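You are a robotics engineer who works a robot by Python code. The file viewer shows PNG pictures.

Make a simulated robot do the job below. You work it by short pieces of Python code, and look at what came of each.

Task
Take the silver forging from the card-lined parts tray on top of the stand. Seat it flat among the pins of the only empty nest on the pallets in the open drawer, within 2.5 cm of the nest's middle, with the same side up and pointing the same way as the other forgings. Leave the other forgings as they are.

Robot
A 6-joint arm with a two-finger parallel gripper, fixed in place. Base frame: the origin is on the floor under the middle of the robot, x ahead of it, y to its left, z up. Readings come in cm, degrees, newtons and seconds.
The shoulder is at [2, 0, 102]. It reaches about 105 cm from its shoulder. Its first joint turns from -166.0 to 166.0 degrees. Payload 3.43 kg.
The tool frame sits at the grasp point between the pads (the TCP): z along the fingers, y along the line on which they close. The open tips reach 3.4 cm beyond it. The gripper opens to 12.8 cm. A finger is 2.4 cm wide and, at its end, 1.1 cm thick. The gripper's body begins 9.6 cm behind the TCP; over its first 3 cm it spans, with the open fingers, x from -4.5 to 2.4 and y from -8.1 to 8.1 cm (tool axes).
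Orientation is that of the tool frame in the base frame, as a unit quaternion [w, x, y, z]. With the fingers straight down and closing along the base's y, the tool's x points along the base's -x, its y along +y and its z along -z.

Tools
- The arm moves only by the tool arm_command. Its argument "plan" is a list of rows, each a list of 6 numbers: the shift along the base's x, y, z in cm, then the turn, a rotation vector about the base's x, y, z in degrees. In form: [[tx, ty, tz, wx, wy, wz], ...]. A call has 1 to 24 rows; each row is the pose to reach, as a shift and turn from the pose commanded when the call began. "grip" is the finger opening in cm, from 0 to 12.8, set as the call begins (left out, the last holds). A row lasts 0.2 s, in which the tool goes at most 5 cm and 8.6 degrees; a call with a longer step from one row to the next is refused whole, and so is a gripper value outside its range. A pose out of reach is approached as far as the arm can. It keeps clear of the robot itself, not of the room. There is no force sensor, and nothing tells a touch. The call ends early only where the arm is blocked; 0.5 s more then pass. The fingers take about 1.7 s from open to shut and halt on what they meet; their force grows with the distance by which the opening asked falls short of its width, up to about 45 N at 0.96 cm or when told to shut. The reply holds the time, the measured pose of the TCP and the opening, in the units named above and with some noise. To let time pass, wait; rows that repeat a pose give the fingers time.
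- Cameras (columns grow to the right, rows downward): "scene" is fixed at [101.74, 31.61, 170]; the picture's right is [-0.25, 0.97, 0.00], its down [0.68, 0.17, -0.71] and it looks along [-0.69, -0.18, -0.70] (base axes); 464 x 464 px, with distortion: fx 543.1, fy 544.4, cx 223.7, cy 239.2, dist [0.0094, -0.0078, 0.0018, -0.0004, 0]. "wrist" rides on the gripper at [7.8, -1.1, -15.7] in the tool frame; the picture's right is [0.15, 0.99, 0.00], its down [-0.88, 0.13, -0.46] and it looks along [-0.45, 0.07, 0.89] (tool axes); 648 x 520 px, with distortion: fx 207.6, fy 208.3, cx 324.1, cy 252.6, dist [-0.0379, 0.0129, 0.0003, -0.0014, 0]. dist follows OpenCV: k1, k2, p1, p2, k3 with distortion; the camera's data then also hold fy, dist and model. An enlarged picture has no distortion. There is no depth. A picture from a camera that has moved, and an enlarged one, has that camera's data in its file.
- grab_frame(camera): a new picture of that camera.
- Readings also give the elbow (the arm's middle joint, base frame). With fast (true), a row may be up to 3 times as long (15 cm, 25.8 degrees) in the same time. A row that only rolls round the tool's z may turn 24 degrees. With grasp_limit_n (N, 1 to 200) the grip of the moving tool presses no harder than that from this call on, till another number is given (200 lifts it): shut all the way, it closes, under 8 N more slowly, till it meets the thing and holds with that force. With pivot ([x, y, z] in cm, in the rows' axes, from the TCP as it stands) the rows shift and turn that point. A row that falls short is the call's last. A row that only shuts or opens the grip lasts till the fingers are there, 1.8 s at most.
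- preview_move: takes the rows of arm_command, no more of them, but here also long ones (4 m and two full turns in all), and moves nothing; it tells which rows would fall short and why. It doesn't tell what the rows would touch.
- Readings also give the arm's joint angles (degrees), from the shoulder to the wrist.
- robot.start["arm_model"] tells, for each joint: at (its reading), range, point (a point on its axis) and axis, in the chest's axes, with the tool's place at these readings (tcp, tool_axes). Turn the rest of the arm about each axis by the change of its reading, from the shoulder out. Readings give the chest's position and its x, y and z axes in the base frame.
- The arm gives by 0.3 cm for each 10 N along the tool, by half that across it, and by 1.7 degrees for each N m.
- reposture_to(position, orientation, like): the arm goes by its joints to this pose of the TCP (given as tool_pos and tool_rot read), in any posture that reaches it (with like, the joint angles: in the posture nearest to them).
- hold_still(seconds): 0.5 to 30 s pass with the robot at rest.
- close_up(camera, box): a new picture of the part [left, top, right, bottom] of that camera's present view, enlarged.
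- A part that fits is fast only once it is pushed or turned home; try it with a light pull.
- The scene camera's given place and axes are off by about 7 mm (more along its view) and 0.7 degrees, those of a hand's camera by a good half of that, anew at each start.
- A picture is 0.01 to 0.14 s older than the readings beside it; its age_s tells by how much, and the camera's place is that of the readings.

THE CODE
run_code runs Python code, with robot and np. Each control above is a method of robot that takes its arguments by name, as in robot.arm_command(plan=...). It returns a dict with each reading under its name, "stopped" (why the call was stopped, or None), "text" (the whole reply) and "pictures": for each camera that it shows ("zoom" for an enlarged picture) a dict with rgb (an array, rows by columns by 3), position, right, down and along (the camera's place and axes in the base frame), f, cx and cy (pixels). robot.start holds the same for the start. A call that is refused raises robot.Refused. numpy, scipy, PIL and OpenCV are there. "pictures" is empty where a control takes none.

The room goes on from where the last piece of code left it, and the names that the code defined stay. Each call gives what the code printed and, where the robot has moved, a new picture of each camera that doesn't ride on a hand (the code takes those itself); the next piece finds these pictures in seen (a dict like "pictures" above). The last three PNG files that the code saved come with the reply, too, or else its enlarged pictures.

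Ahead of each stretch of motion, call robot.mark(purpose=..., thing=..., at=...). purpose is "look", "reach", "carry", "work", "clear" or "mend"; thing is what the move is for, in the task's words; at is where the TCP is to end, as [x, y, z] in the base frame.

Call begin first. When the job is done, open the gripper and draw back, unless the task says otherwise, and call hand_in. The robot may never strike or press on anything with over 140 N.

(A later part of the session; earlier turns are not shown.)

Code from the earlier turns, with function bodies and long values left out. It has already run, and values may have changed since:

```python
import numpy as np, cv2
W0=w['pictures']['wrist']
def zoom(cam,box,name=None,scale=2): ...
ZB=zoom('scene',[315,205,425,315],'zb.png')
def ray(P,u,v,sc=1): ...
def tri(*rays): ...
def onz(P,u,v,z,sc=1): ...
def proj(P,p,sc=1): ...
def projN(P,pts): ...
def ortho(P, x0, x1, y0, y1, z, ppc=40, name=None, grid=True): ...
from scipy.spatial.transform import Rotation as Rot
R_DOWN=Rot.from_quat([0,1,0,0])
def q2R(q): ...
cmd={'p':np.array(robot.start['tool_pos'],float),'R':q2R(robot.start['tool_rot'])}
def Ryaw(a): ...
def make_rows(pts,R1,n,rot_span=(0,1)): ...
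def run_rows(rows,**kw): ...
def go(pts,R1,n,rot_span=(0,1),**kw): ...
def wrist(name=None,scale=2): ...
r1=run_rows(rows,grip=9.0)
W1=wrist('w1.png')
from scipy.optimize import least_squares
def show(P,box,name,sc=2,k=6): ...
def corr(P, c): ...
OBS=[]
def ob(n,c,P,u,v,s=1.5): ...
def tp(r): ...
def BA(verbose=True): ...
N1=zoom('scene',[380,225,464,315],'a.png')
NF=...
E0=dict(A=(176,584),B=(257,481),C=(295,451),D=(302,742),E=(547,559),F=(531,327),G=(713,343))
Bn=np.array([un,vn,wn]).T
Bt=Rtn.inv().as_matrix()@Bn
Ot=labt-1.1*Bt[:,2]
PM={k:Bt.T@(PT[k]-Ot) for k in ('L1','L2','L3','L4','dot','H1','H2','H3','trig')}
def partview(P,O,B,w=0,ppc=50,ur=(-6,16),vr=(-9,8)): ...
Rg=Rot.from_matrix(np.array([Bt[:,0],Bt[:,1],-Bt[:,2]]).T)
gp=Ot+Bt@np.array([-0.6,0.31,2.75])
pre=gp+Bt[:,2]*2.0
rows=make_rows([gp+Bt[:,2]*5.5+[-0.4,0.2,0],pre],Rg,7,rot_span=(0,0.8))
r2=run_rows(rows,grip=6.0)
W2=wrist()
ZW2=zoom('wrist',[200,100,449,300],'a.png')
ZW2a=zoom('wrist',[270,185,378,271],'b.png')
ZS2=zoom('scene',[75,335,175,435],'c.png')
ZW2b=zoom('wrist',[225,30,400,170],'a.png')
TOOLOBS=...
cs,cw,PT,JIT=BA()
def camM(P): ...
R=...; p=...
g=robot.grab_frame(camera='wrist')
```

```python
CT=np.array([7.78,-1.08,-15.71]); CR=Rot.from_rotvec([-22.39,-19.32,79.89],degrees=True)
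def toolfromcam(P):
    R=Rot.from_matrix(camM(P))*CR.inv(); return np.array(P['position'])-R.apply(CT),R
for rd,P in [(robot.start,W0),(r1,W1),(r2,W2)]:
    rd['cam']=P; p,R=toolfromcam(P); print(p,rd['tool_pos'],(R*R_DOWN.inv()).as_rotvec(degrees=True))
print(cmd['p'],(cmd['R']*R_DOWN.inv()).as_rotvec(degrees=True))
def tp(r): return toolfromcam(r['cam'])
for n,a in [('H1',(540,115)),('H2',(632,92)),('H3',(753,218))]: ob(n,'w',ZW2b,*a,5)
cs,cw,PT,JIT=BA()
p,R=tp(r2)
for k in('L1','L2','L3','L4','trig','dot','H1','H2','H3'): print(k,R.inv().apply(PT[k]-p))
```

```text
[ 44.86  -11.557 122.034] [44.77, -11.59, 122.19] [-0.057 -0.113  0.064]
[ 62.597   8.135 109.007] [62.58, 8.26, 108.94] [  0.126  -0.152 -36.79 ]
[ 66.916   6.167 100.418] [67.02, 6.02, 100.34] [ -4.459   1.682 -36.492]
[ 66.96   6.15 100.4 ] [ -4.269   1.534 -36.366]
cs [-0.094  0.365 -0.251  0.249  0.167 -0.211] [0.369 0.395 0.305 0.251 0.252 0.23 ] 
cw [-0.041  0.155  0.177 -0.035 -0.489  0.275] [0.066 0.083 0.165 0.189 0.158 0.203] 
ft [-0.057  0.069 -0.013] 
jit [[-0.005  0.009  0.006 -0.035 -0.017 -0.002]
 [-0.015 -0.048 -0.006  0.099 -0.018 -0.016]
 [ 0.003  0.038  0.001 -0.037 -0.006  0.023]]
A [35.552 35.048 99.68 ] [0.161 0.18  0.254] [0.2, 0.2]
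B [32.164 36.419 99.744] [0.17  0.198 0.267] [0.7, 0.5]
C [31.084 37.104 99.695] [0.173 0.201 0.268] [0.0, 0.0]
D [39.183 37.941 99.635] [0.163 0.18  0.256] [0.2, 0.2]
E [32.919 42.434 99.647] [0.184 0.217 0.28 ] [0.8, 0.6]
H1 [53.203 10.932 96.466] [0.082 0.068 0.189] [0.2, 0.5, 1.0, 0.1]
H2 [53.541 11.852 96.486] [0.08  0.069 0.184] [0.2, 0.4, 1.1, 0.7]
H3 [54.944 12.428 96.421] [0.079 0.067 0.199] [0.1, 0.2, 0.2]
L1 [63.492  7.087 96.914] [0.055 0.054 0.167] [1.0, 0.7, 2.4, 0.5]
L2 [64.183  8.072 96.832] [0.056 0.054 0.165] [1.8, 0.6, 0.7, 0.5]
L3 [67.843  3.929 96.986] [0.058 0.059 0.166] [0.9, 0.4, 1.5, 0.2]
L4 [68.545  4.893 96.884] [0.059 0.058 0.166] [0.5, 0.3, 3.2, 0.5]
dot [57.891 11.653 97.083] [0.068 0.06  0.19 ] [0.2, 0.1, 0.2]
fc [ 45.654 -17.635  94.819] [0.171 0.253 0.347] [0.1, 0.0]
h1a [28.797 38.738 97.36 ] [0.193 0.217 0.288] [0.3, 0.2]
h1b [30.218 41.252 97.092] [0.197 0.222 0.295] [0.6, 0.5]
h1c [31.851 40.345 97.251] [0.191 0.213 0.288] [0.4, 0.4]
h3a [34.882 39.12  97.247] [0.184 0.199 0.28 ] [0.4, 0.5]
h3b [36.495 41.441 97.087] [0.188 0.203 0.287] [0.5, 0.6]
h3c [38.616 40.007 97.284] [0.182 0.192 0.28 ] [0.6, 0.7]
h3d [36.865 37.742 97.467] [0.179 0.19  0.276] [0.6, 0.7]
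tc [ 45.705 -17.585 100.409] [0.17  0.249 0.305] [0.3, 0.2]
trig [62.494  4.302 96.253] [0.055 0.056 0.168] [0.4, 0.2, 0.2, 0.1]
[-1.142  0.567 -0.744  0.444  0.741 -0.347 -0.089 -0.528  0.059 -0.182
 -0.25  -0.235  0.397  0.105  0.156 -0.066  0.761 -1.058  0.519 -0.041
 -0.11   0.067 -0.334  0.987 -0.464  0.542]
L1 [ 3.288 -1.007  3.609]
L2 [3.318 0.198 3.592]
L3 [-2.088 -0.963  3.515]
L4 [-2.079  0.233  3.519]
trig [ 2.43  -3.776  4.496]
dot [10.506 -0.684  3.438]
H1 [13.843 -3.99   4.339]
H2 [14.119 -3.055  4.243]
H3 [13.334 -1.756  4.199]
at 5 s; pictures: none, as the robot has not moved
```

```python
tgt=cmd['p']+R.apply([0,-0.07,1.86])
robot.mark(purpose='reach',thing='silver forging in the parts tray',at=[float(x) for x in tgt])
r3=go([tgt],cmd['R'],3)
r4=run_rows(np.zeros((1,6)),grip=0.0)
r4['cam']=W4=wrist()
ZW4a=zoom('wrist',[270,185,378,271],'a.png')
ZW4=zoom('wrist',[150,10,499,290],'b.png')
ZS4=zoom('scene',[75,335,175,435],'c.png')
print(toolfromcam(W4)[0])
```

```text
t: 6.0
tool_pos: [66.72, 5.91, 98.49]
tool_rot: [-0.013, 0.313, 0.949, -0.038]
width: 5.99
joint angles: [-6.5, 36.4, 0.0, 70.6, -3.4, 76.2, 44.0]
elbow: [28.6, 2.78, 131.89]
joints allow a turn about the tool's z of: [120.0, -210.0]
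chest position: [0.07, 0.05, 101.89]
chest axes: [[1.0, 0.0003, -0.0005], [-0.0003, 1.0, 0.0], [0.0005, 0.0, 1.0]]
cmd [66.823  5.976 98.552] stopped None
t: 6.9
tool_pos: [66.94, 5.96, 98.55]
tool_rot: [-0.014, 0.313, 0.949, -0.038]
width: 3.53
joint angles: [-6.5, 36.4, 0.0, 70.6, -3.4, 76.3, 44.0]
elbow: [28.65, 3.07, 131.83]
joints allow a turn about the tool's z of: [120.0, -210.0]
chest position: [0.07, 0.05, 101.89]
chest axes: [[1.0, 0.0002, -0.0005], [-0.0002, 1.0, 0.0], [0.0005, 0.0, 1.0]]
cmd [66.823  5.976 98.552] stopped None
[66.9    5.868 98.569]
at 7 s; pictures: scene, a.png, b.png, c.png
```

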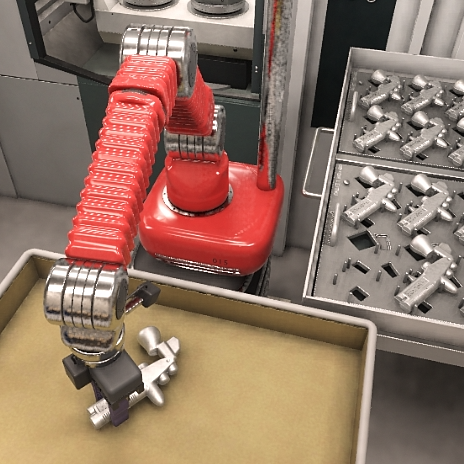

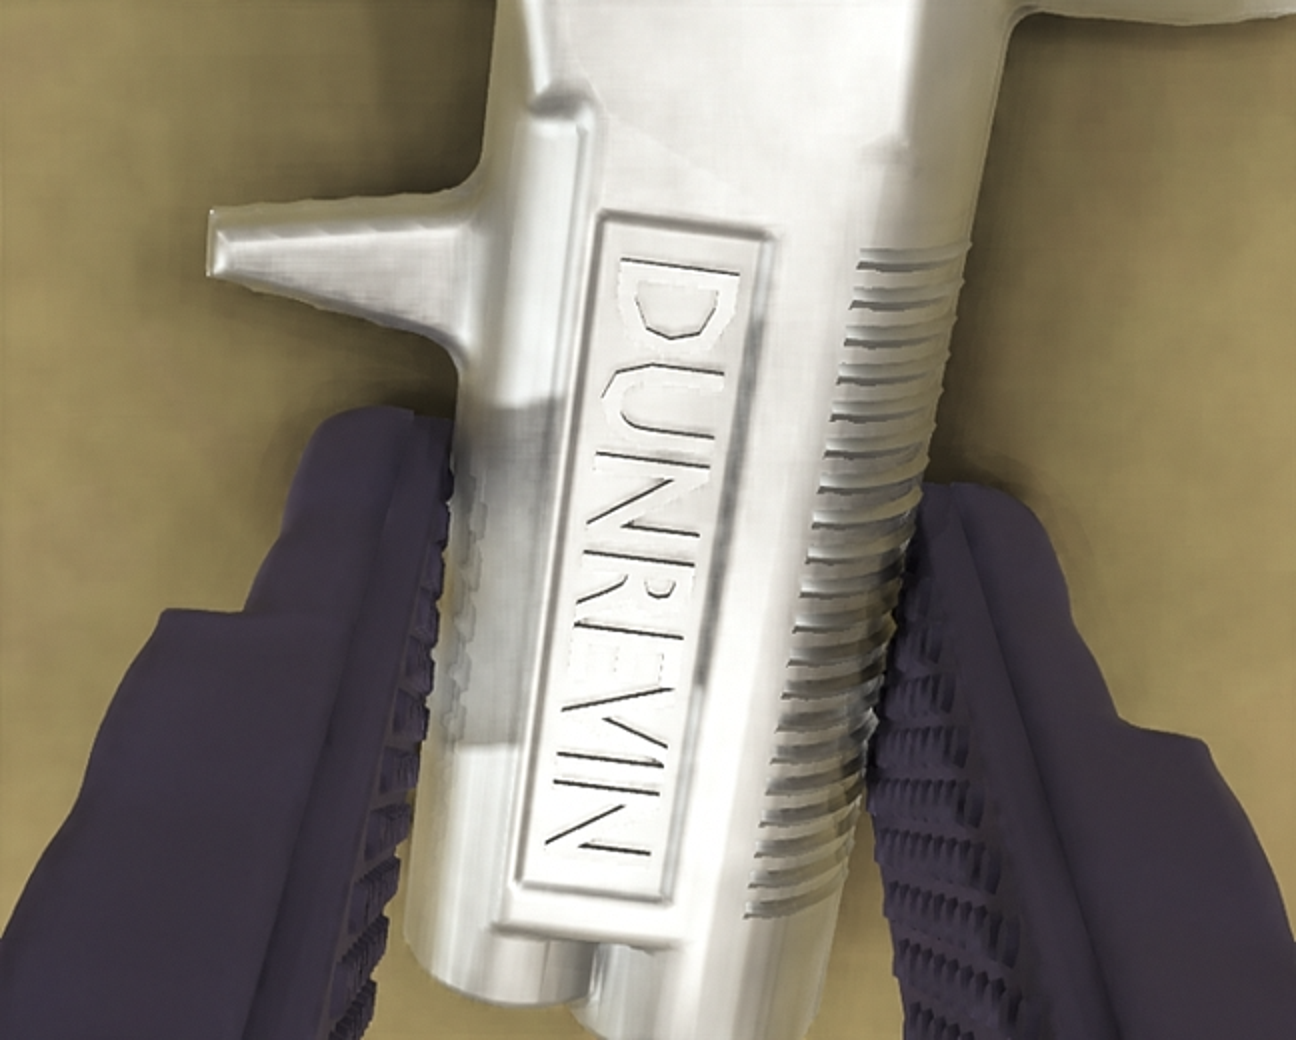

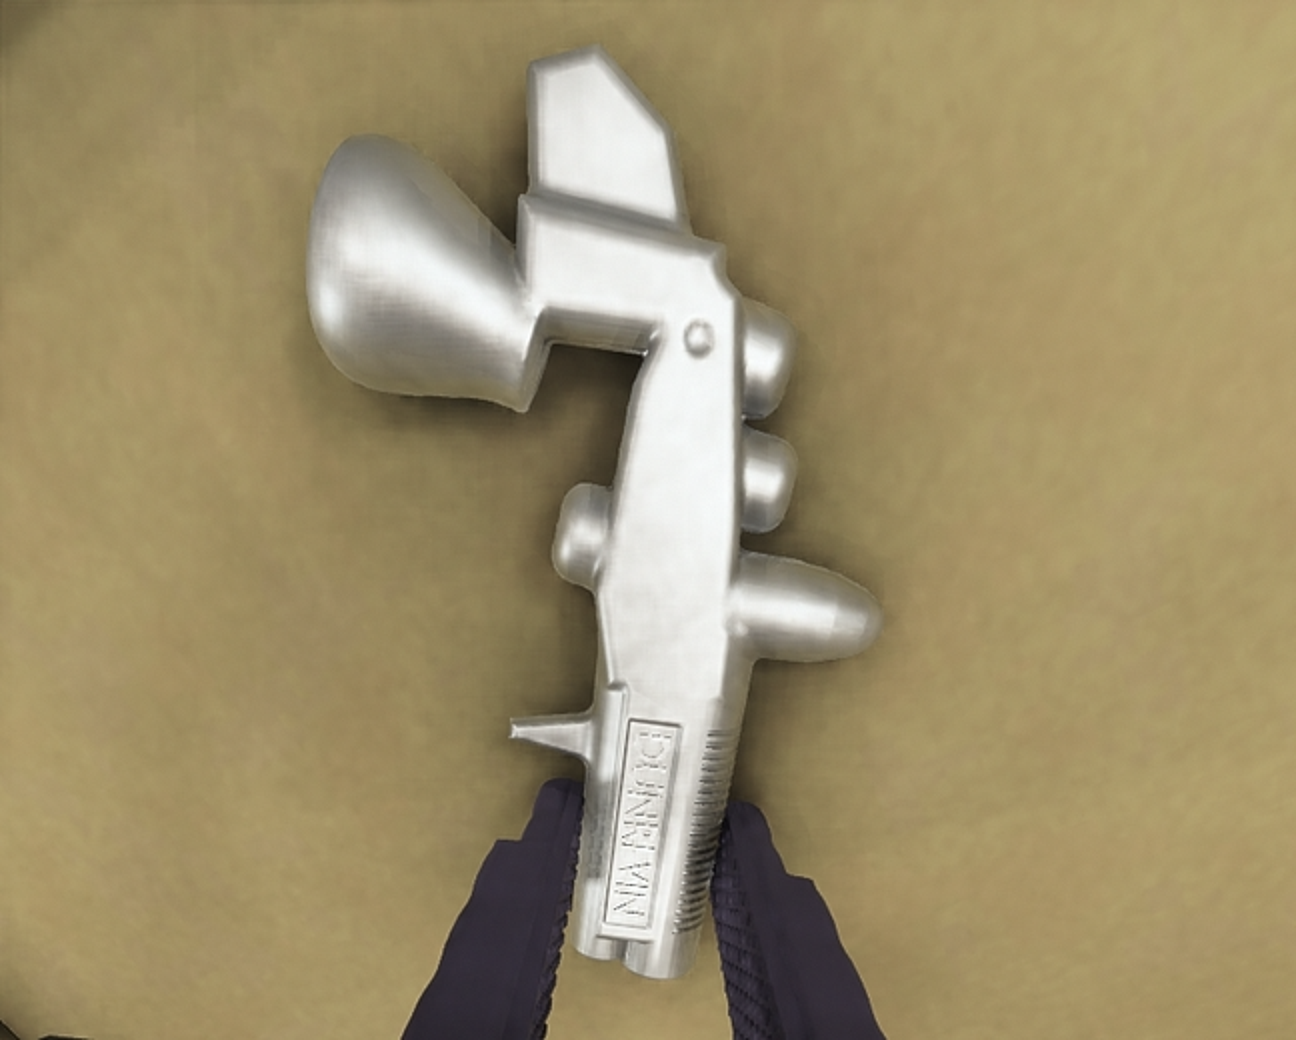

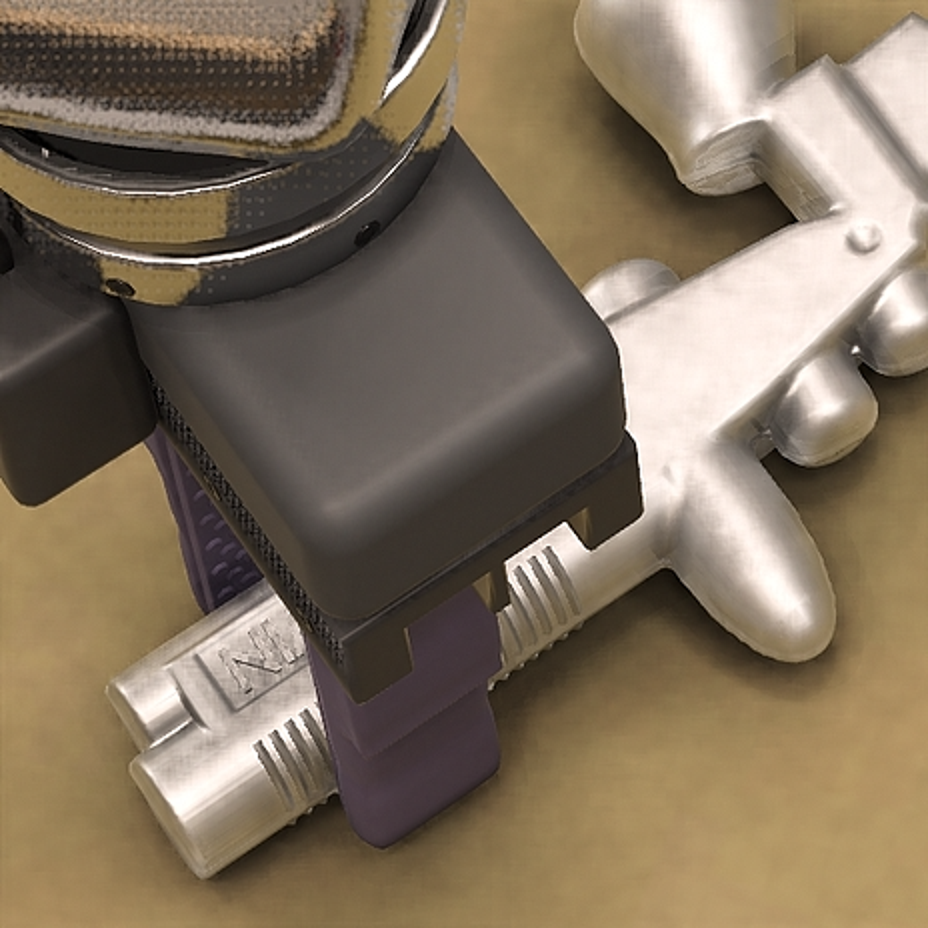

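```python
Rlev=Ryaw(-35.0)
robot.mark(purpose='carry',thing='silver forging to the empty nest',at=[35.4,38.2,101.0])
r5=go([cmd['p']+[-0.3,0.3,3.0],cmd['p']+[-1.2,1.2,6.0]],Rlev,6,rot_span=(0.15,1))
r5['cam']=W5=wrist()
ZW5=zoom('wrist',[150,10,499,290],'b.png')
ZS5=zoom('scene',[75,290,205,420],'c.png')
```

```text
t: 8.6
tool_pos: [65.73, 7.11, 104.61]
tool_rot: [0.002, 0.301, 0.954, 0.0]
width: 3.53
joint angles: [-6.5, 30.8, 0.0, 71.0, -0.1, 78.0, 41.6]
elbow: [25.74, 2.75, 134.03]
joints allow a turn about the tool's z of: [130.0, -210.0]
chest position: [0.08, 0.05, 101.89]
chest axes: [[1.0, 0.0002, -0.0006], [-0.0002, 1.0, 0.0], [0.0006, 0.0, 1.0]]
cmd [ 65.623   7.176 104.552] stopped None
at 9 s; pictures: scene, b.png, c.png
```

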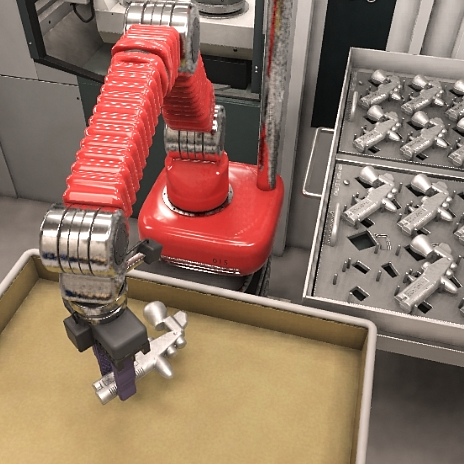

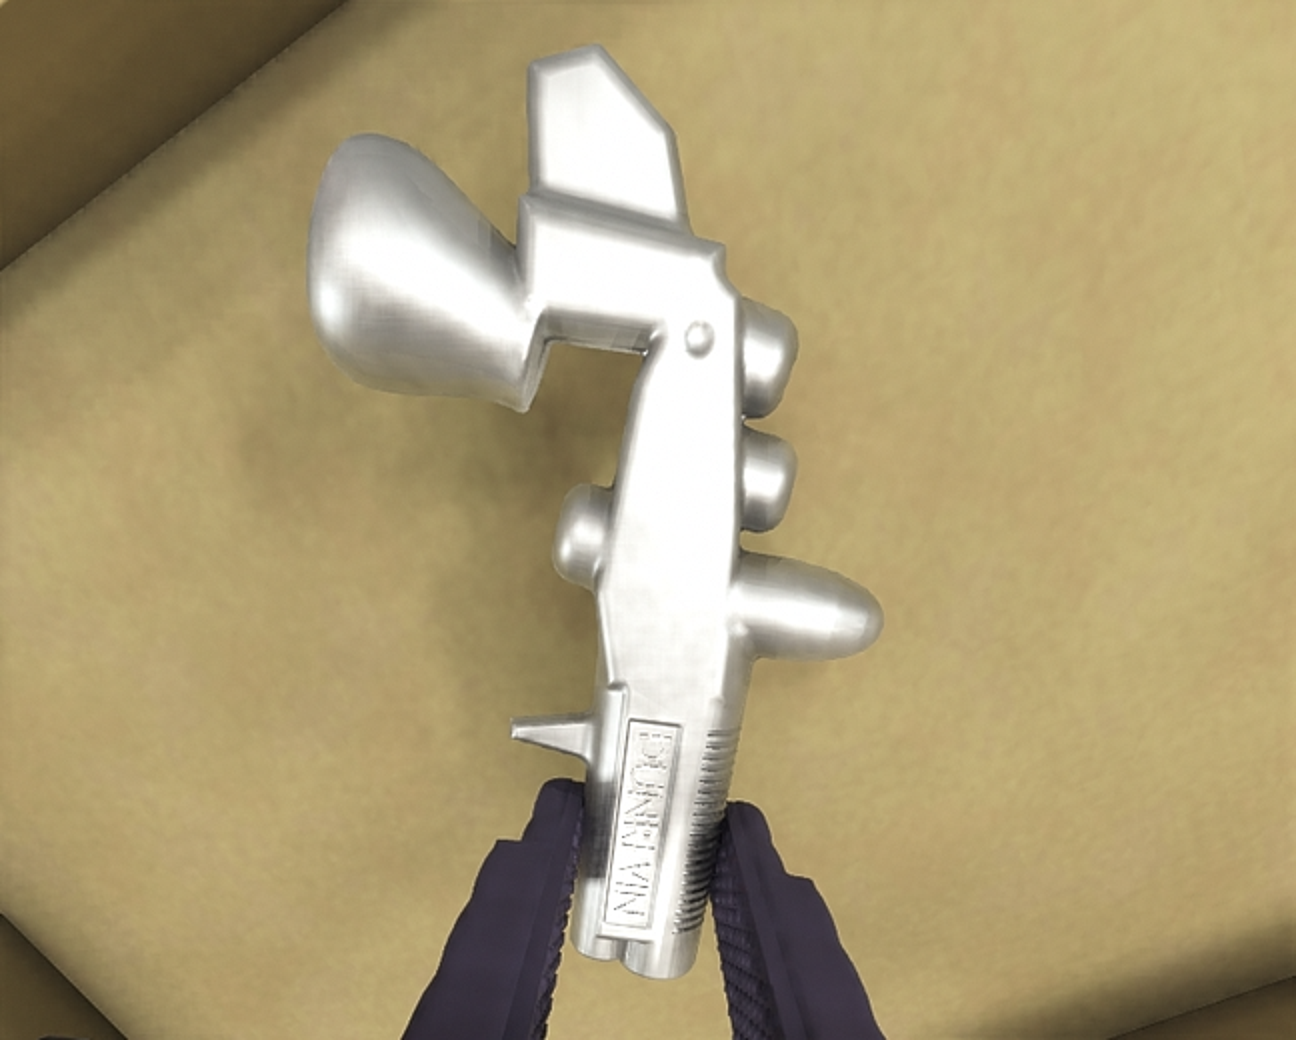

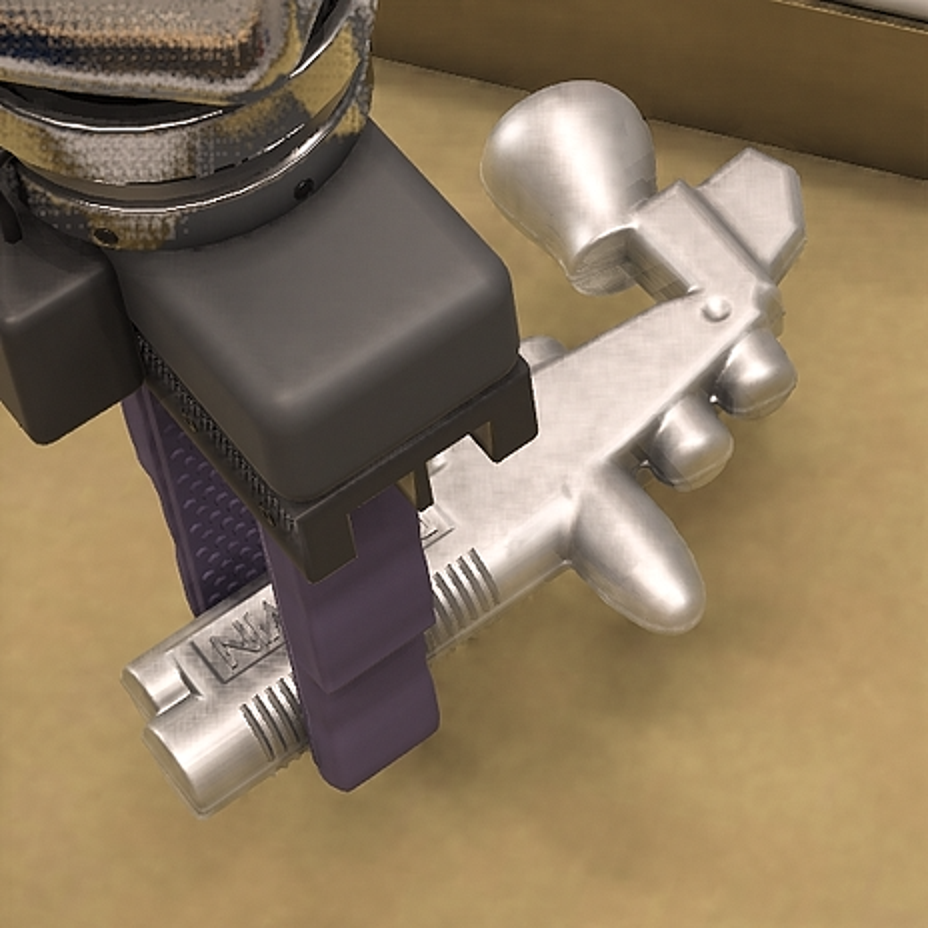

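```python
pins0={k:onz(corr(ZB,cs),*v,99.67,2) for k,v in E0.items()}
Pc=corr(N1,cs)
labn=np.mean([onz(Pc,*NF['N1'][1][k],99.52,2) for k in('L1','L2','L3','L4')],0)-[0.07,10.66,0]; On=labn-[0,0,1.1]
seat=On+Bn@np.array([-0.6,0.2,2.75]); print(seat)
hov=np.r_[seat[:2],106.5]
rows=make_rows([[62.8,10.0,108.6],[55,18,110],[41,32.3,110],hov],Rlev,16)
print(rows[:,:3]+cmd['p'], np.linalg.norm(np.diff(np.vstack([np.zeros(6),rows])[:,:3],axis=0),axis=1))
pv=robot.preview_move(plan=rows.tolist())['text']; print(pv)
robot.mark(purpose='carry',thing='silver forging to the empty nest',at=[float(x) for x in seat])
if 'every row is in reach' in pv:
    r6=run_rows(rows)
    r6['cam']=W6=wrist('a.png')
    ZW6=zoom('wrist',[150,10,499,290],'b.png')
    ZS6=zoom('scene',[315,190,435,310],'c.png')
```

```text
[ 35.372  37.961 101.17 ]
[[ 65.4     7.397 105.021]
 [ 64.736   8.056 106.329]
 [ 63.607   9.187 107.998]
 [ 61.933  10.879 108.916]
 [ 59.599  13.27  109.524]
 [ 56.786  16.166 109.923]
 [ 53.86   19.167 110.   ]
 [ 50.851  22.25  110.   ]
 [ 47.828  25.345 110.   ]
 [ 44.925  28.311 110.   ]
 [ 42.265  31.017 110.   ]
 [ 39.953  33.359 109.82 ]
 [ 38.052  35.274 108.752]
 [ 36.612  36.719 107.569]
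 [ 35.695  37.638 106.773]
 [ 35.372  37.961 106.5  ]] [0.565 1.608 2.311 2.551 3.396 4.056 4.192 4.308 4.327 4.15  3.795 3.296
 2.902 2.358 1.523 0.532]
every row is in reach
t: 12.3
tool_pos: [35.39, 37.84, 106.5]
tool_rot: [0.002, 0.3, 0.954, 0.001]
width: 3.53
joint angles: [-48.8, 10.2, 0.0, 97.9, -0.2, 71.7, 83.9]
elbow: [8.98, 8.37, 140.38]
joints allow a turn about the tool's z of: [80.0, -250.0]
chest position: [0.04, 0.06, 101.89]
chest axes: [[1.0, 0.0001, -0.0003], [-0.0001, 1.0, -0.0001], [0.0003, 0.0001, 1.0]]
cmd [ 35.372  37.961 106.5  ] stopped None
at 12 s; pictures: scene, a.png, b.png, c.png
```

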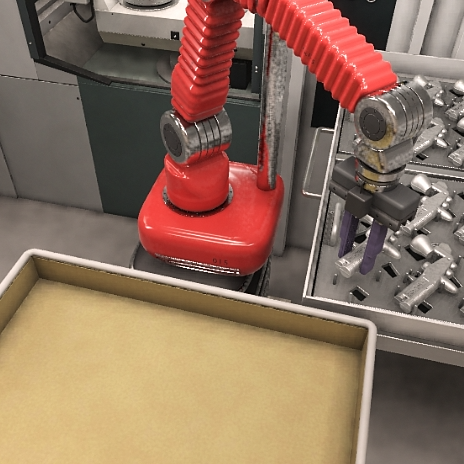

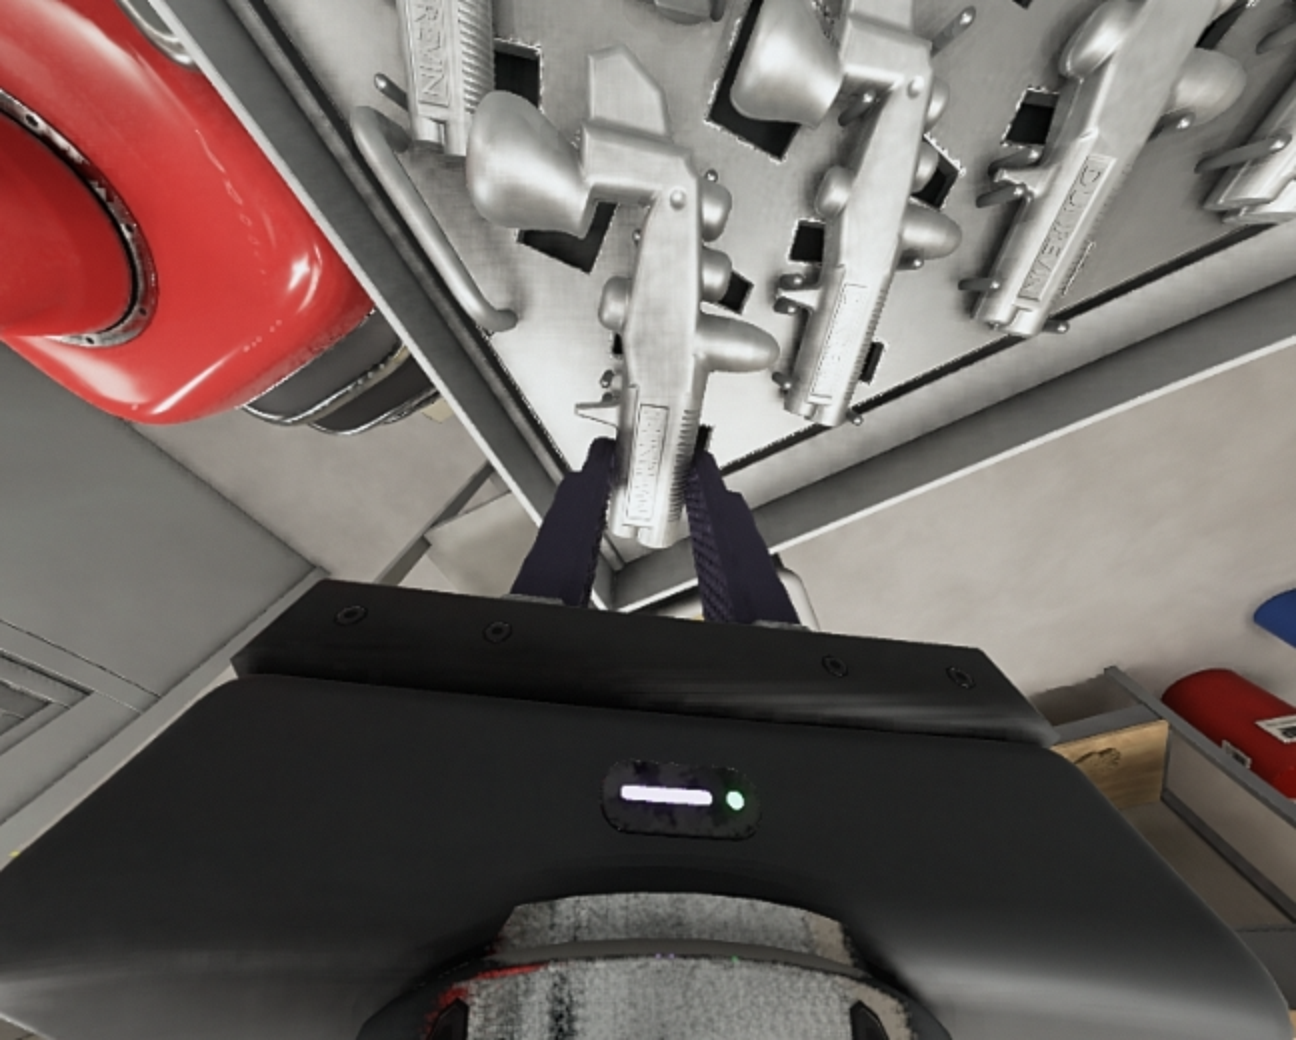

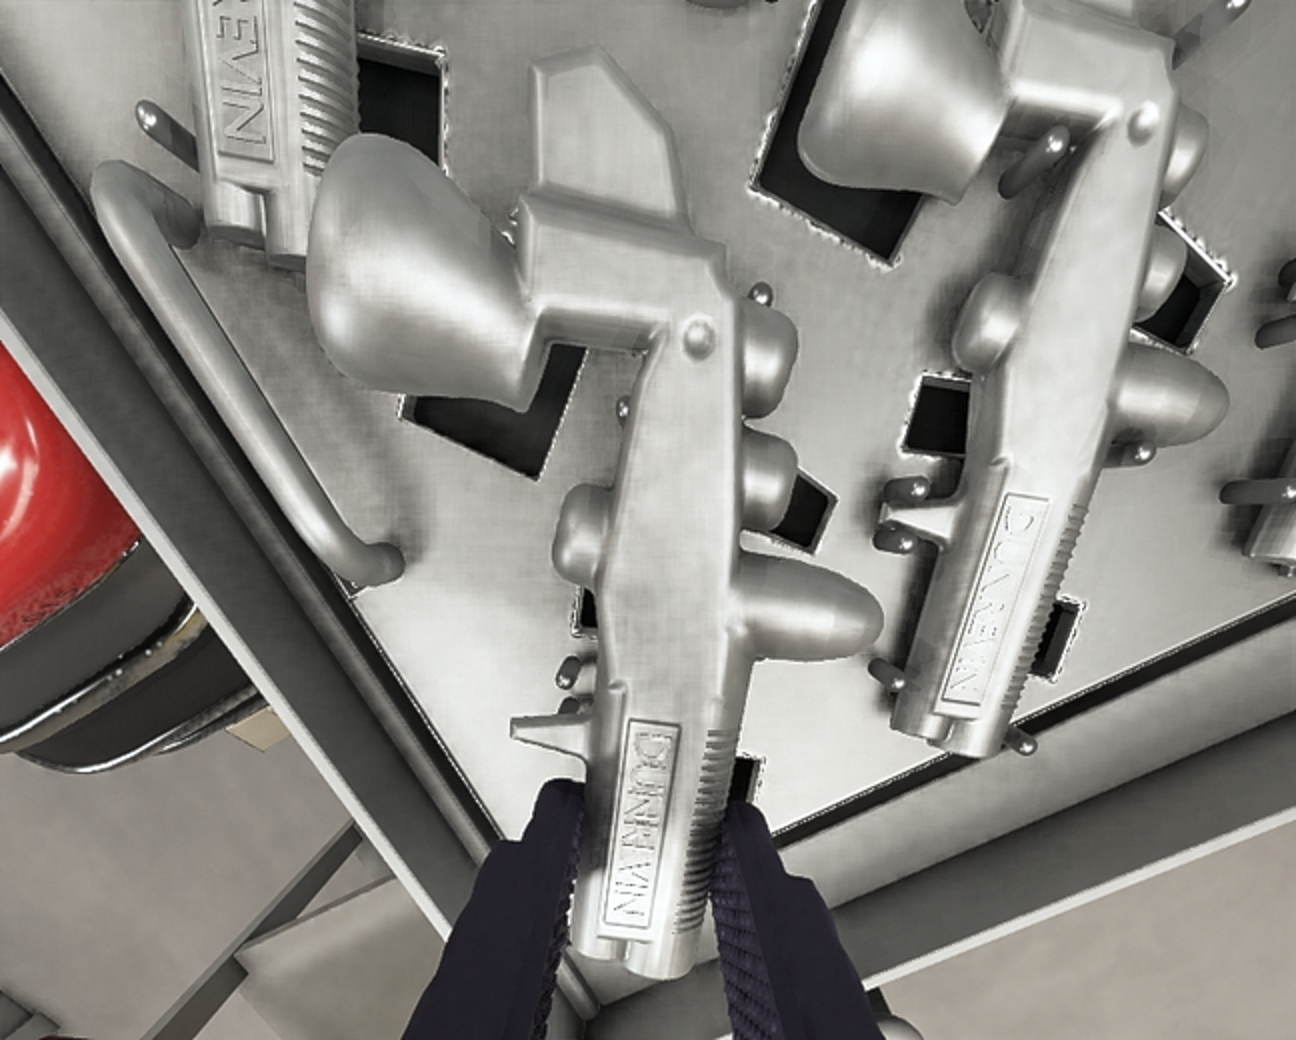

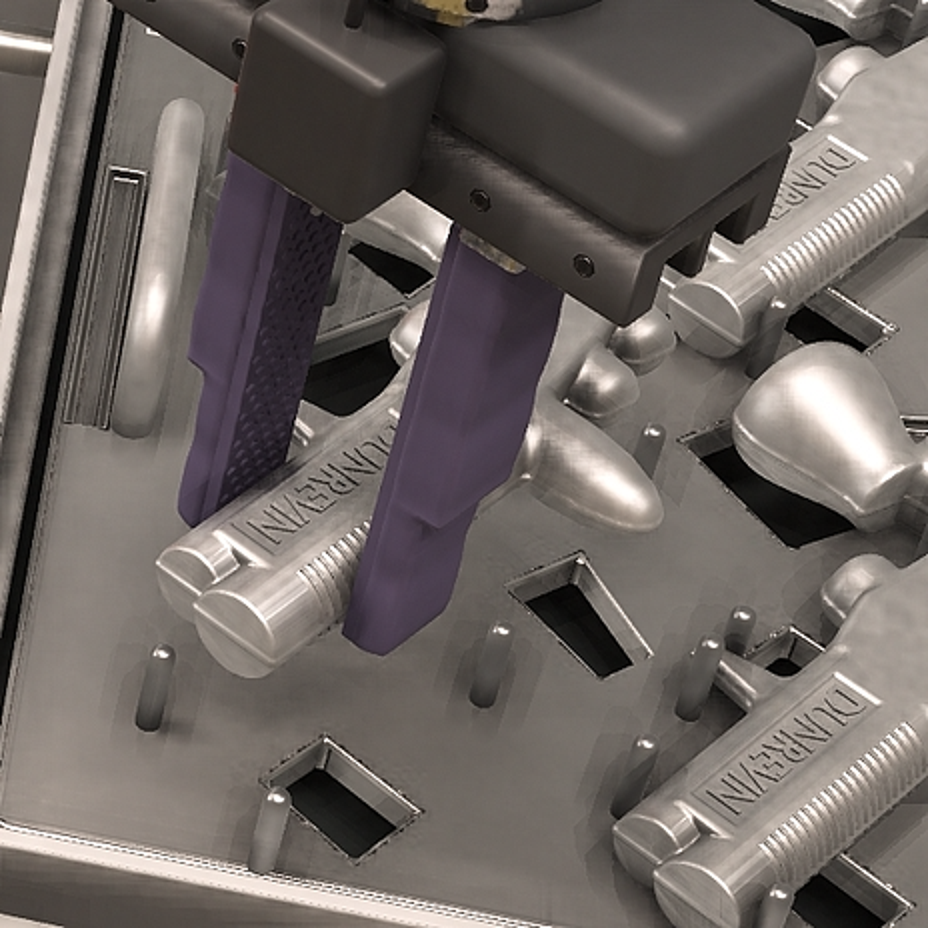

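```python
ZW6a=zoom('wrist',[360,125,468,220],'a.png')
ZW6b=zoom('wrist',[365,10,493,112],'b.png')
ZW6c=zoom('wrist',[265,75,420,205],'c.png')
```

```text
at 12 s; pictures: a.png, b.png, c.png
```

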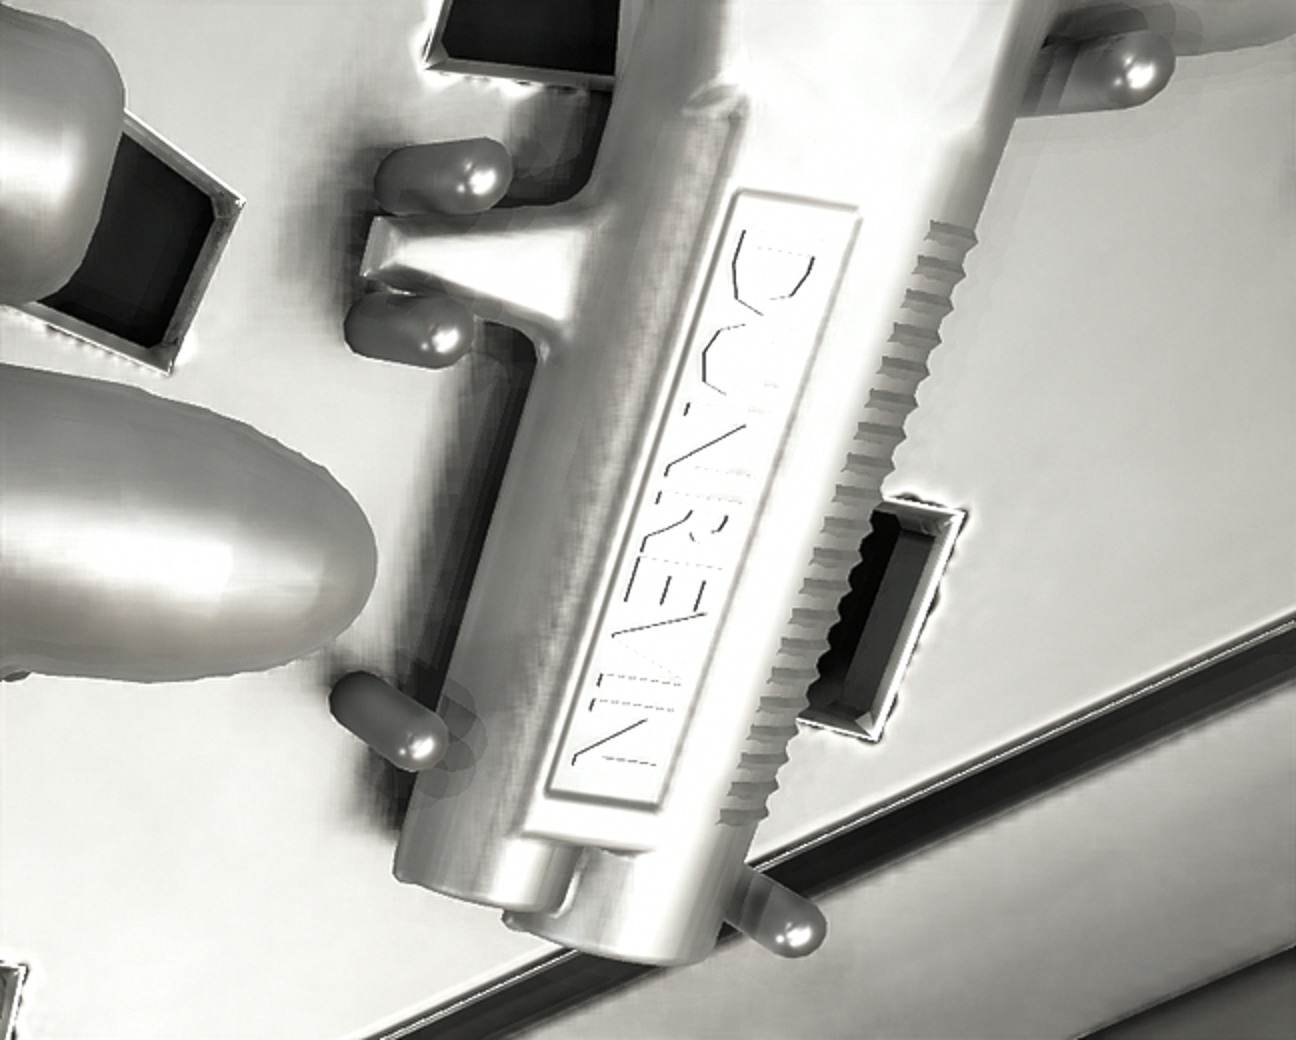

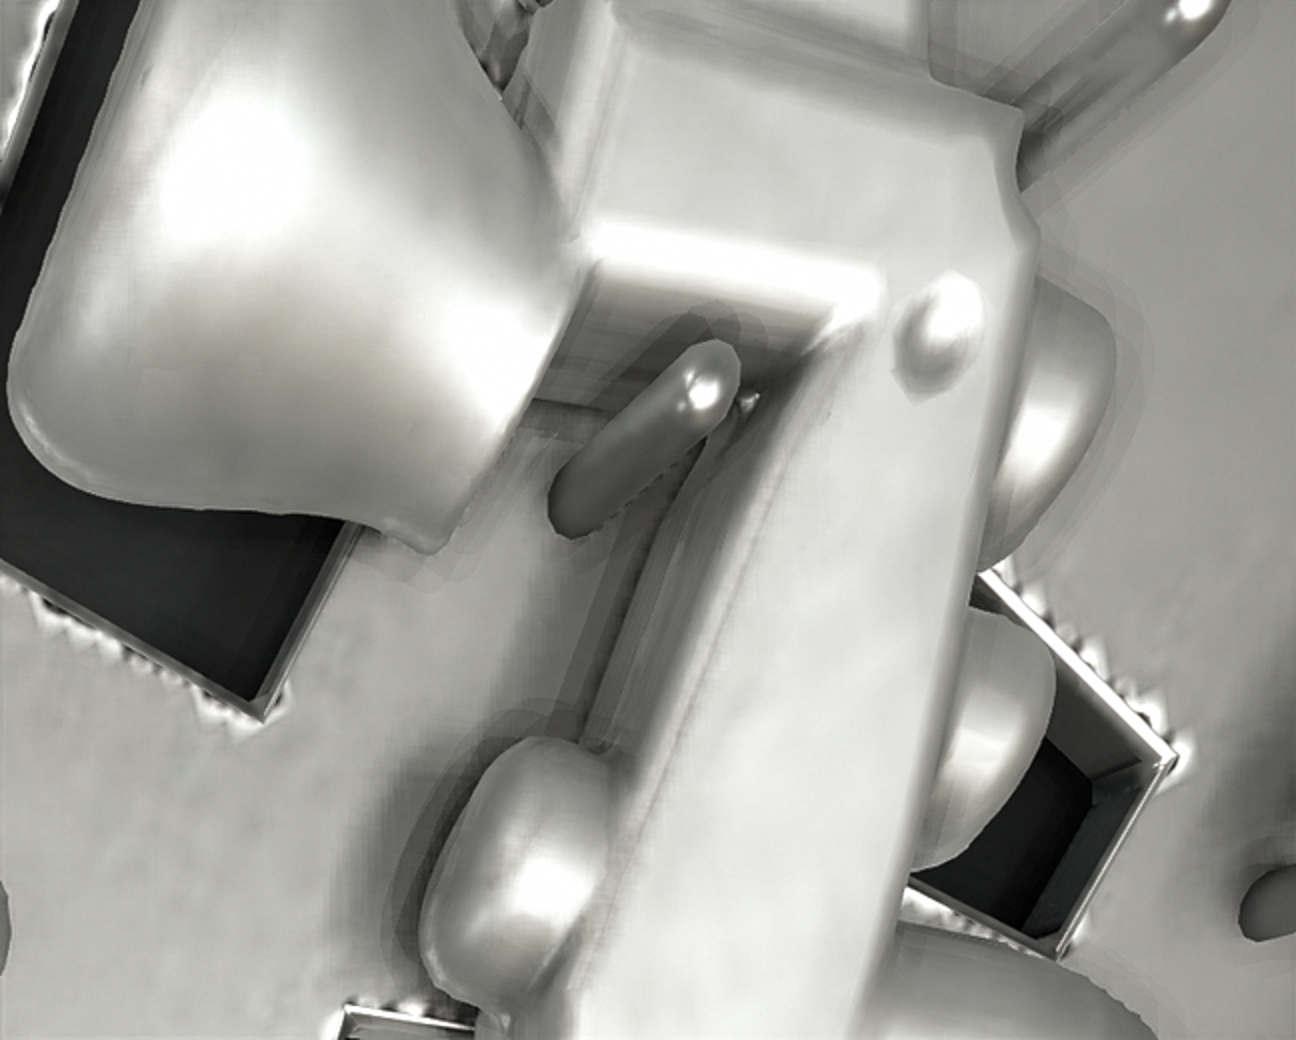

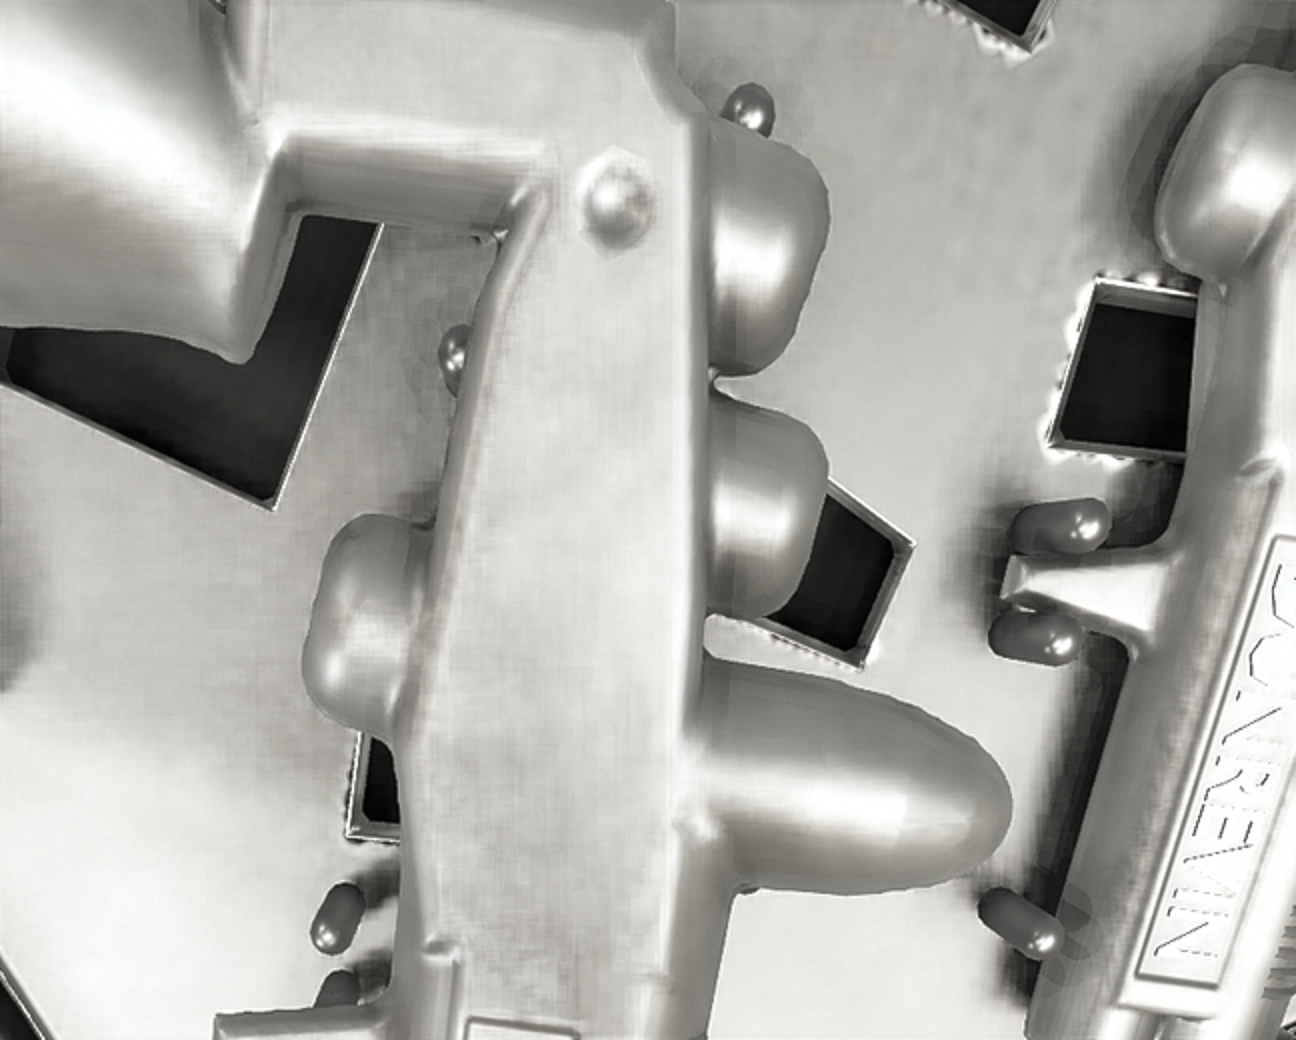

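```python
OB2=[]  # instance, feature, cam, P, u, v, sigma
def o2(inst,c,P,d,s):
    for k,v in d.items(): OB2.append((inst,k,c,P,v[0],v[1],s))
for n,c,P,u,v,s in OBS:
    if n in PM: OB2.append(('tray',n,c,P,u,v,s))
    elif n in 'ABCDE':
        if c=='w': OB2.append(('p0',n,c,P,u-1,v,3))
    else: OB2.append(('free',n,c,P,u,v,s*1.3))
o2('p0','s',ZB,dict(A=(176,590),B=(257,486),C=(295,457),D=(302,748),E=(547,565),F=(531,333),G=(713,349)),1.5)
o2('p0b','s',ZB,dict(A=(162,661),B=(243,556),C=(281,525),E=(527,635),F=(513,402),G=(691,418)),2)
for i,nm in enumerate(['N1','N2','N3']):
    P,F,PN=NF[nm]
    o2(nm,'s',P,{k:v for k,v in F.items() if k[0] in 'Ld'},3)
    o2(nm,'s',P,{k:v for k,v in F.items() if k[0] in 'Ht'},5)
    o2('p%d'%(i+1),'s',P,{k:(v[0],v[1]+7) for k,v in PN.items()},2)
o2('p1','w',ZW6a,dict(C=(476,174),B=(437,332),A=(413,738),D=(797,926),E=(1136,68)),3)
o2('p1b','w',ZW6a,dict(C=(407,183),B=(377,326),A=(358,699)),4)
o2('p1','w',ZW6b,dict(F=(707,378)),4); o2('p1b','w',ZW6b,dict(F=(579,503)),4)
o2('p0','w',ZW6c,dict(G=(750,111),C=(333,931)),2.5); o2('p0','w',ZW6c,dict(F=(463,355)),4); o2('p0b','w',ZW6c,dict(C=(342,906),B=(338,991)),3)
o2('N1','w',ZW6a,dict(L1=(736,188),L2=(862,208),L3=(546,794),L4=(660,810),trig=(380,247)),3)
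o2('N1','w',ZW6b,dict(dot=(938,338)),5)
o2('N2','w',ZW6,dict(L3=(221,151),L4=(275,162)),3); o2('p2','w',ZW6,dict(A=(149,116)),3)
# held forging (it has not moved in the hand): wrist views
o2('held6','w',ZW6c,dict(dot=(617,200),L1=(467,1018),L2=(579,1030)),2.5)
o2('held6','w',ZW6,dict(H1=(541,74),H2=(594,62),H3=(663,137),L1=(628,719),L2=(683,725),L3=(604,922),L4=(651,927),trig=(515,729)),2)
o2('held6','s',ZS6,dict(L3=(230,524),L4=(268,557)),2.5)
o2('held5','s',ZS5,dict(dot=(716,307),H1=(749,155),H2=(785,174),H3=(794,231),L3=(189,643),L4=(218,685),L2=(455,523)),2.5)
o2('held4','w',ZW4a,dict(L1=(598,210),L2=(778,232),L3=(514,886),L4=(672,904),trig=(220,243)),3.5)
HELD={'held4':W4,'held5':W5,'held6':W6}
FEAT=list(PM); PK='ABCDEFG'
def key(P): return tuple(np.round(P['position'],2))
def BA2(verbose=True):
    keys=sorted(set([key(o[3]) for o in OB2 if o[2]=='w']+[key(P) for P in HELD.values()]))
    free=sorted(set(o[1] for o in OB2 if o[0]=='free'))
    x0={'cs':cs,'cw':cw,'ft':np.zeros(3),'M':np.array([PM[k] for k in FEAT]),'tray':np.r_[Ot,0,0,0],'held':np.array([0.6,-0.31,2.75,0,0,0]),
        'N1':np.r_[On+[0,10.66,0],0,0,0],'N2':np.r_[On+[-19,0,0],0,0,0],'N3':np.r_[On+[-19,10.66,0],0,0,0],
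        'pin':np.array([pins0[k][:2] for k in PK]),'pz':np.array([99.5,97.2]),'py':np.array([0,10.66]),'px':np.array([-19.,0]),
        'free':np.array([PT[k] for k in free]),'jit':np.zeros((len(keys),6))}
    sh={k:np.shape(v) for k,v in x0.items()}
    def un_(x):
        d={};i=0
        for k,s in sh.items():
            n=int(np.prod(s)); d[k]=x[i:i+n].reshape(s); i+=n
        return d
    FL=np.diag([1,1,-1.])
    def camw(d,P): return corr(corr(P,d['jit'][keys.index(key(P))]),d['cw'])
    def toolw(d,P): return toolfromcam(corr(P,d['jit'][keys.index(key(P))]))
    def pose(d,inst):
        if inst=='tray': return d['tray'][:3],Rot.from_rotvec(d['tray'][3:],degrees=True).as_matrix()@Bt
        if inst in HELD:
            p,R=toolw(d,HELD[inst]); return p+R.apply(d['held'][:3]),(R*Rot.from_rotvec(d['held'][3:],degrees=True)).as_matrix()@FL
        return d[inst][:3],Rot.from_rotvec(d[inst][3:],degrees=True).as_matrix()@Bn
    def res(x):
        d=un_(x); r=[]; cc={}; pp={}
        for inst,k,c,P,u,v,s in OB2:
            if id(P) not in cc: cc[id(P)]=corr(P,d['cs']) if c=='s' else camw(d,P)
            if inst=='free': X=d['free'][free.index(k)]
            elif inst[0]=='p':
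                i=int(inst[1]); X=np.r_[d['pin'][PK.index(k)]+(i%2)*d['py']+(i//2)*d['px'],d['pz'][len(inst)-2]]
            else:
                if inst not in pp: pp[inst]=pose(d,inst)
                X=pp[inst][0]+pp[inst][1]@d['M'][FEAT.index(k)]
            r+=list((proj(cc[id(P)],X,2)-[u,v])/s)
        for (sx,sy),rd,c,P,u,v,s in TOOLOBS:
            p,R=toolw(d,rd['cam']); ft=d['ft']; pt=p+R.apply([sx*(1.2+ft[0]),sy*(rd['width']/2+ft[1]),3.4+ft[2]])
            r+=list((proj(corr(P,d['cs']) if c=='s' else camw(d,P),pt,2)-[u,v])/s)
        r+=list(d['cs']/[.5,.5,.8,.5,.5,.5])+list(d['cw']/[.25,.25,.4,.3,.3,.3])+list(d['ft']/[.15,.1,.1])+list((d['jit']/[.08,.08,.08,.12,.12,.12]).ravel())
        M=d['M']; lab=M[:4].mean(0)
        r+=list((lab-[0,0,1.1])/0.002)+[(M[0,1]+M[1,1]-M[2,1]-M[3,1])/0.002]
        r+=list((M[:4,2]-1.1)/0.02)+list((M[5:8,2]-M[5:8,2].mean())/0.02)
        for n in('N1','N2','N3'): r+=list(d[n][3:5]/1.0)+[(d[n][2]-d['N1'][2])/0.03]+list((d[n][3:5]-d['N1'][3:5])/0.2)
        return np.array(r)
    sol=least_squares(res,np.concatenate([np.ravel(v) for v in x0.values()]),loss='soft_l1',max_nfev=25)
    d=un_(sol.x); sd=un_(np.sqrt(np.diag(np.linalg.inv(sol.jac.T@sol.jac)))); rr=res(sol.x)
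    if verbose:
        for k in('cs','cw','ft','tray','held','N1','N2','N3','pz','py','px'): print(k,d[k],sd[k])
        print('M',dict(zip(FEAT,d['M']))); print('jit',d['jit'])
        print('big',[(o[0],o[1],o[2],rr[2*j:2*j+2].round(1)) for j,o in enumerate(OB2) if np.hypot(*rr[2*j:2*j+2])>1.8])
    return d,pose,camw,toolw
import time;t0=time.time()
D,pose,camw,toolw=BA2(); print(time.time()-t0)
def pinsin(O,B,off=(0,0)): return {k:(B.T@(np.r_[D['pin'][i]+off,O[2]]-O))[:2] for i,k in enumerate(PK)}
for n,off in [('N1',D['py']),('N2',D['px']),('N3',D['px']+D['py']),('held6',0)]:
    O,B=pose(D,n); print(n,O,B[:,0],B[:,2],pinsin(O,B,off))
```

```text
cs [-0.216  0.244 -0.518  0.227  0.281 -0.188] [0.215 0.197 0.218 0.108 0.138 0.108]
cw [-0.078  0.156  0.113 -0.019 -0.411  0.443] [0.059 0.076 0.138 0.162 0.141 0.138]
ft [-0.057  0.084  0.002] [0.025 0.036 0.096]
tray [65.95   5.904 95.867 -0.593  0.362  0.286] [0.071 0.066 0.146 1.051 0.745 0.222]
held [ 0.724 -0.318  2.676 -0.342  0.142 -0.307] [0.038 0.037 0.131 1.244 0.422 0.225]
N1 [34.927 48.905 98.598  0.01   0.498  0.153] [0.113 0.111 0.156 0.501 0.472 0.238]
N2 [15.851 38.13  98.584  0.051  0.56   0.539] [0.139 0.121 0.159 0.514 0.488 0.306]
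N3 [15.799 48.885 98.598  0.011  0.501 -0.126] [0.157 0.137 0.159 0.512 0.479 0.301]
pz [99.74  97.573] [0.154 0.156]
py [ 0.005 10.674] [0.031 0.028]
px [-19.066  -0.024] [0.062 0.047]
M {'L1': array([ 2.708, -0.61 ,  1.109]), 'L2': array([2.719, 0.61 , 1.097]), 'L3': array([-2.701, -0.603,  1.108]), 'L4': array([-2.726,  0.603,  1.086]), 'dot': array([ 9.919, -0.199,  1.147]), 'H1': array([13.284, -3.474,  0.416]), 'H2': array([13.563, -2.55 ,  0.422]), 'H3': array([12.776, -1.257,  0.418]), 'trig': array([ 1.849, -3.373,  0.092])}
jit [[-0.023 -0.04   0.022  0.022  0.031 -0.007]
 [-0.011  0.016  0.039 -0.02  -0.023  0.032]
 [-0.018 -0.049 -0.059  0.035 -0.062 -0.039]
 [ 0.038 -0.001 -0.002 -0.     0.016  0.033]
 [-0.     0.     0.    -0.     0.    -0.   ]
 [-0.008  0.076 -0.013 -0.02  -0.023  0.03 ]]
big [('tray', 'L1', 's', array([-0.7, -1.8])), ('tray', 'L1', 'w', array([-2. ,  0.5])), ('tray', 'L2', 's', array([ 2.1, -0.4])), ('tray', 'L4', 'w', array([ 2.6, -1.7])), ('N2', 'L4', 's', array([ 1.4, -2.6])), ('p1', 'F', 'w', array([-2.5,  3.1])), ('p1b', 'F', 'w', array([ 0.9, -2.4])), ('held6', 'L4', 's', array([2. , 0.1]))]
33.17708134651184
N1 [34.927 48.905 98.598] [-0.821  0.571  0.007] [ 0.009 -0.     1.   ] {'A': array([-2.358, -2.059]), 'B': array([ 1.218, -2.896]), 'C': array([ 2.5  , -2.933]), 'D': array([-3.714,  2.388]), 'E': array([4.058, 2.522]), 'F': array([ 9.361, -1.97 ]), 'G': array([11.986,  0.911])}
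N2 [15.851 38.13  98.584] [-0.825  0.566  0.009] [ 0.01  -0.001  1.   ] {'A': array([-2.304, -2.008]), 'B': array([ 1.278, -2.821]), 'C': array([ 2.56, -2.85]), 'D': array([-3.689,  2.429]), 'E': array([4.081, 2.615]), 'F': array([ 9.415, -1.841]), 'G': array([12.02 ,  1.058])}
N3 [15.799 48.885 98.598] [-0.818  0.575  0.007] [ 0.009 -0.     1.   ] {'A': array([-2.421, -2.015]), 'B': array([ 1.151, -2.869]), 'C': array([ 2.433, -2.913]), 'D': array([-3.755,  2.439]), 'E': array([4.017, 2.535]), 'F': array([ 9.299, -1.983]), 'G': array([11.937,  0.885])}
held6 [ 34.565  38.001 103.87 ] [-0.821  0.57   0.001] [-0.004 -0.008  1.   ] {'A': array([-2.518, -1.669]), 'B': array([ 1.059, -2.502]), 'C': array([ 2.341, -2.538]), 'D': array([-3.879,  2.776]), 'E': array([3.893, 2.918]), 'F': array([ 9.202, -1.568]), 'G': array([11.823,  1.315])}
at 12 s; pictures: none, as the robot has not moved
```

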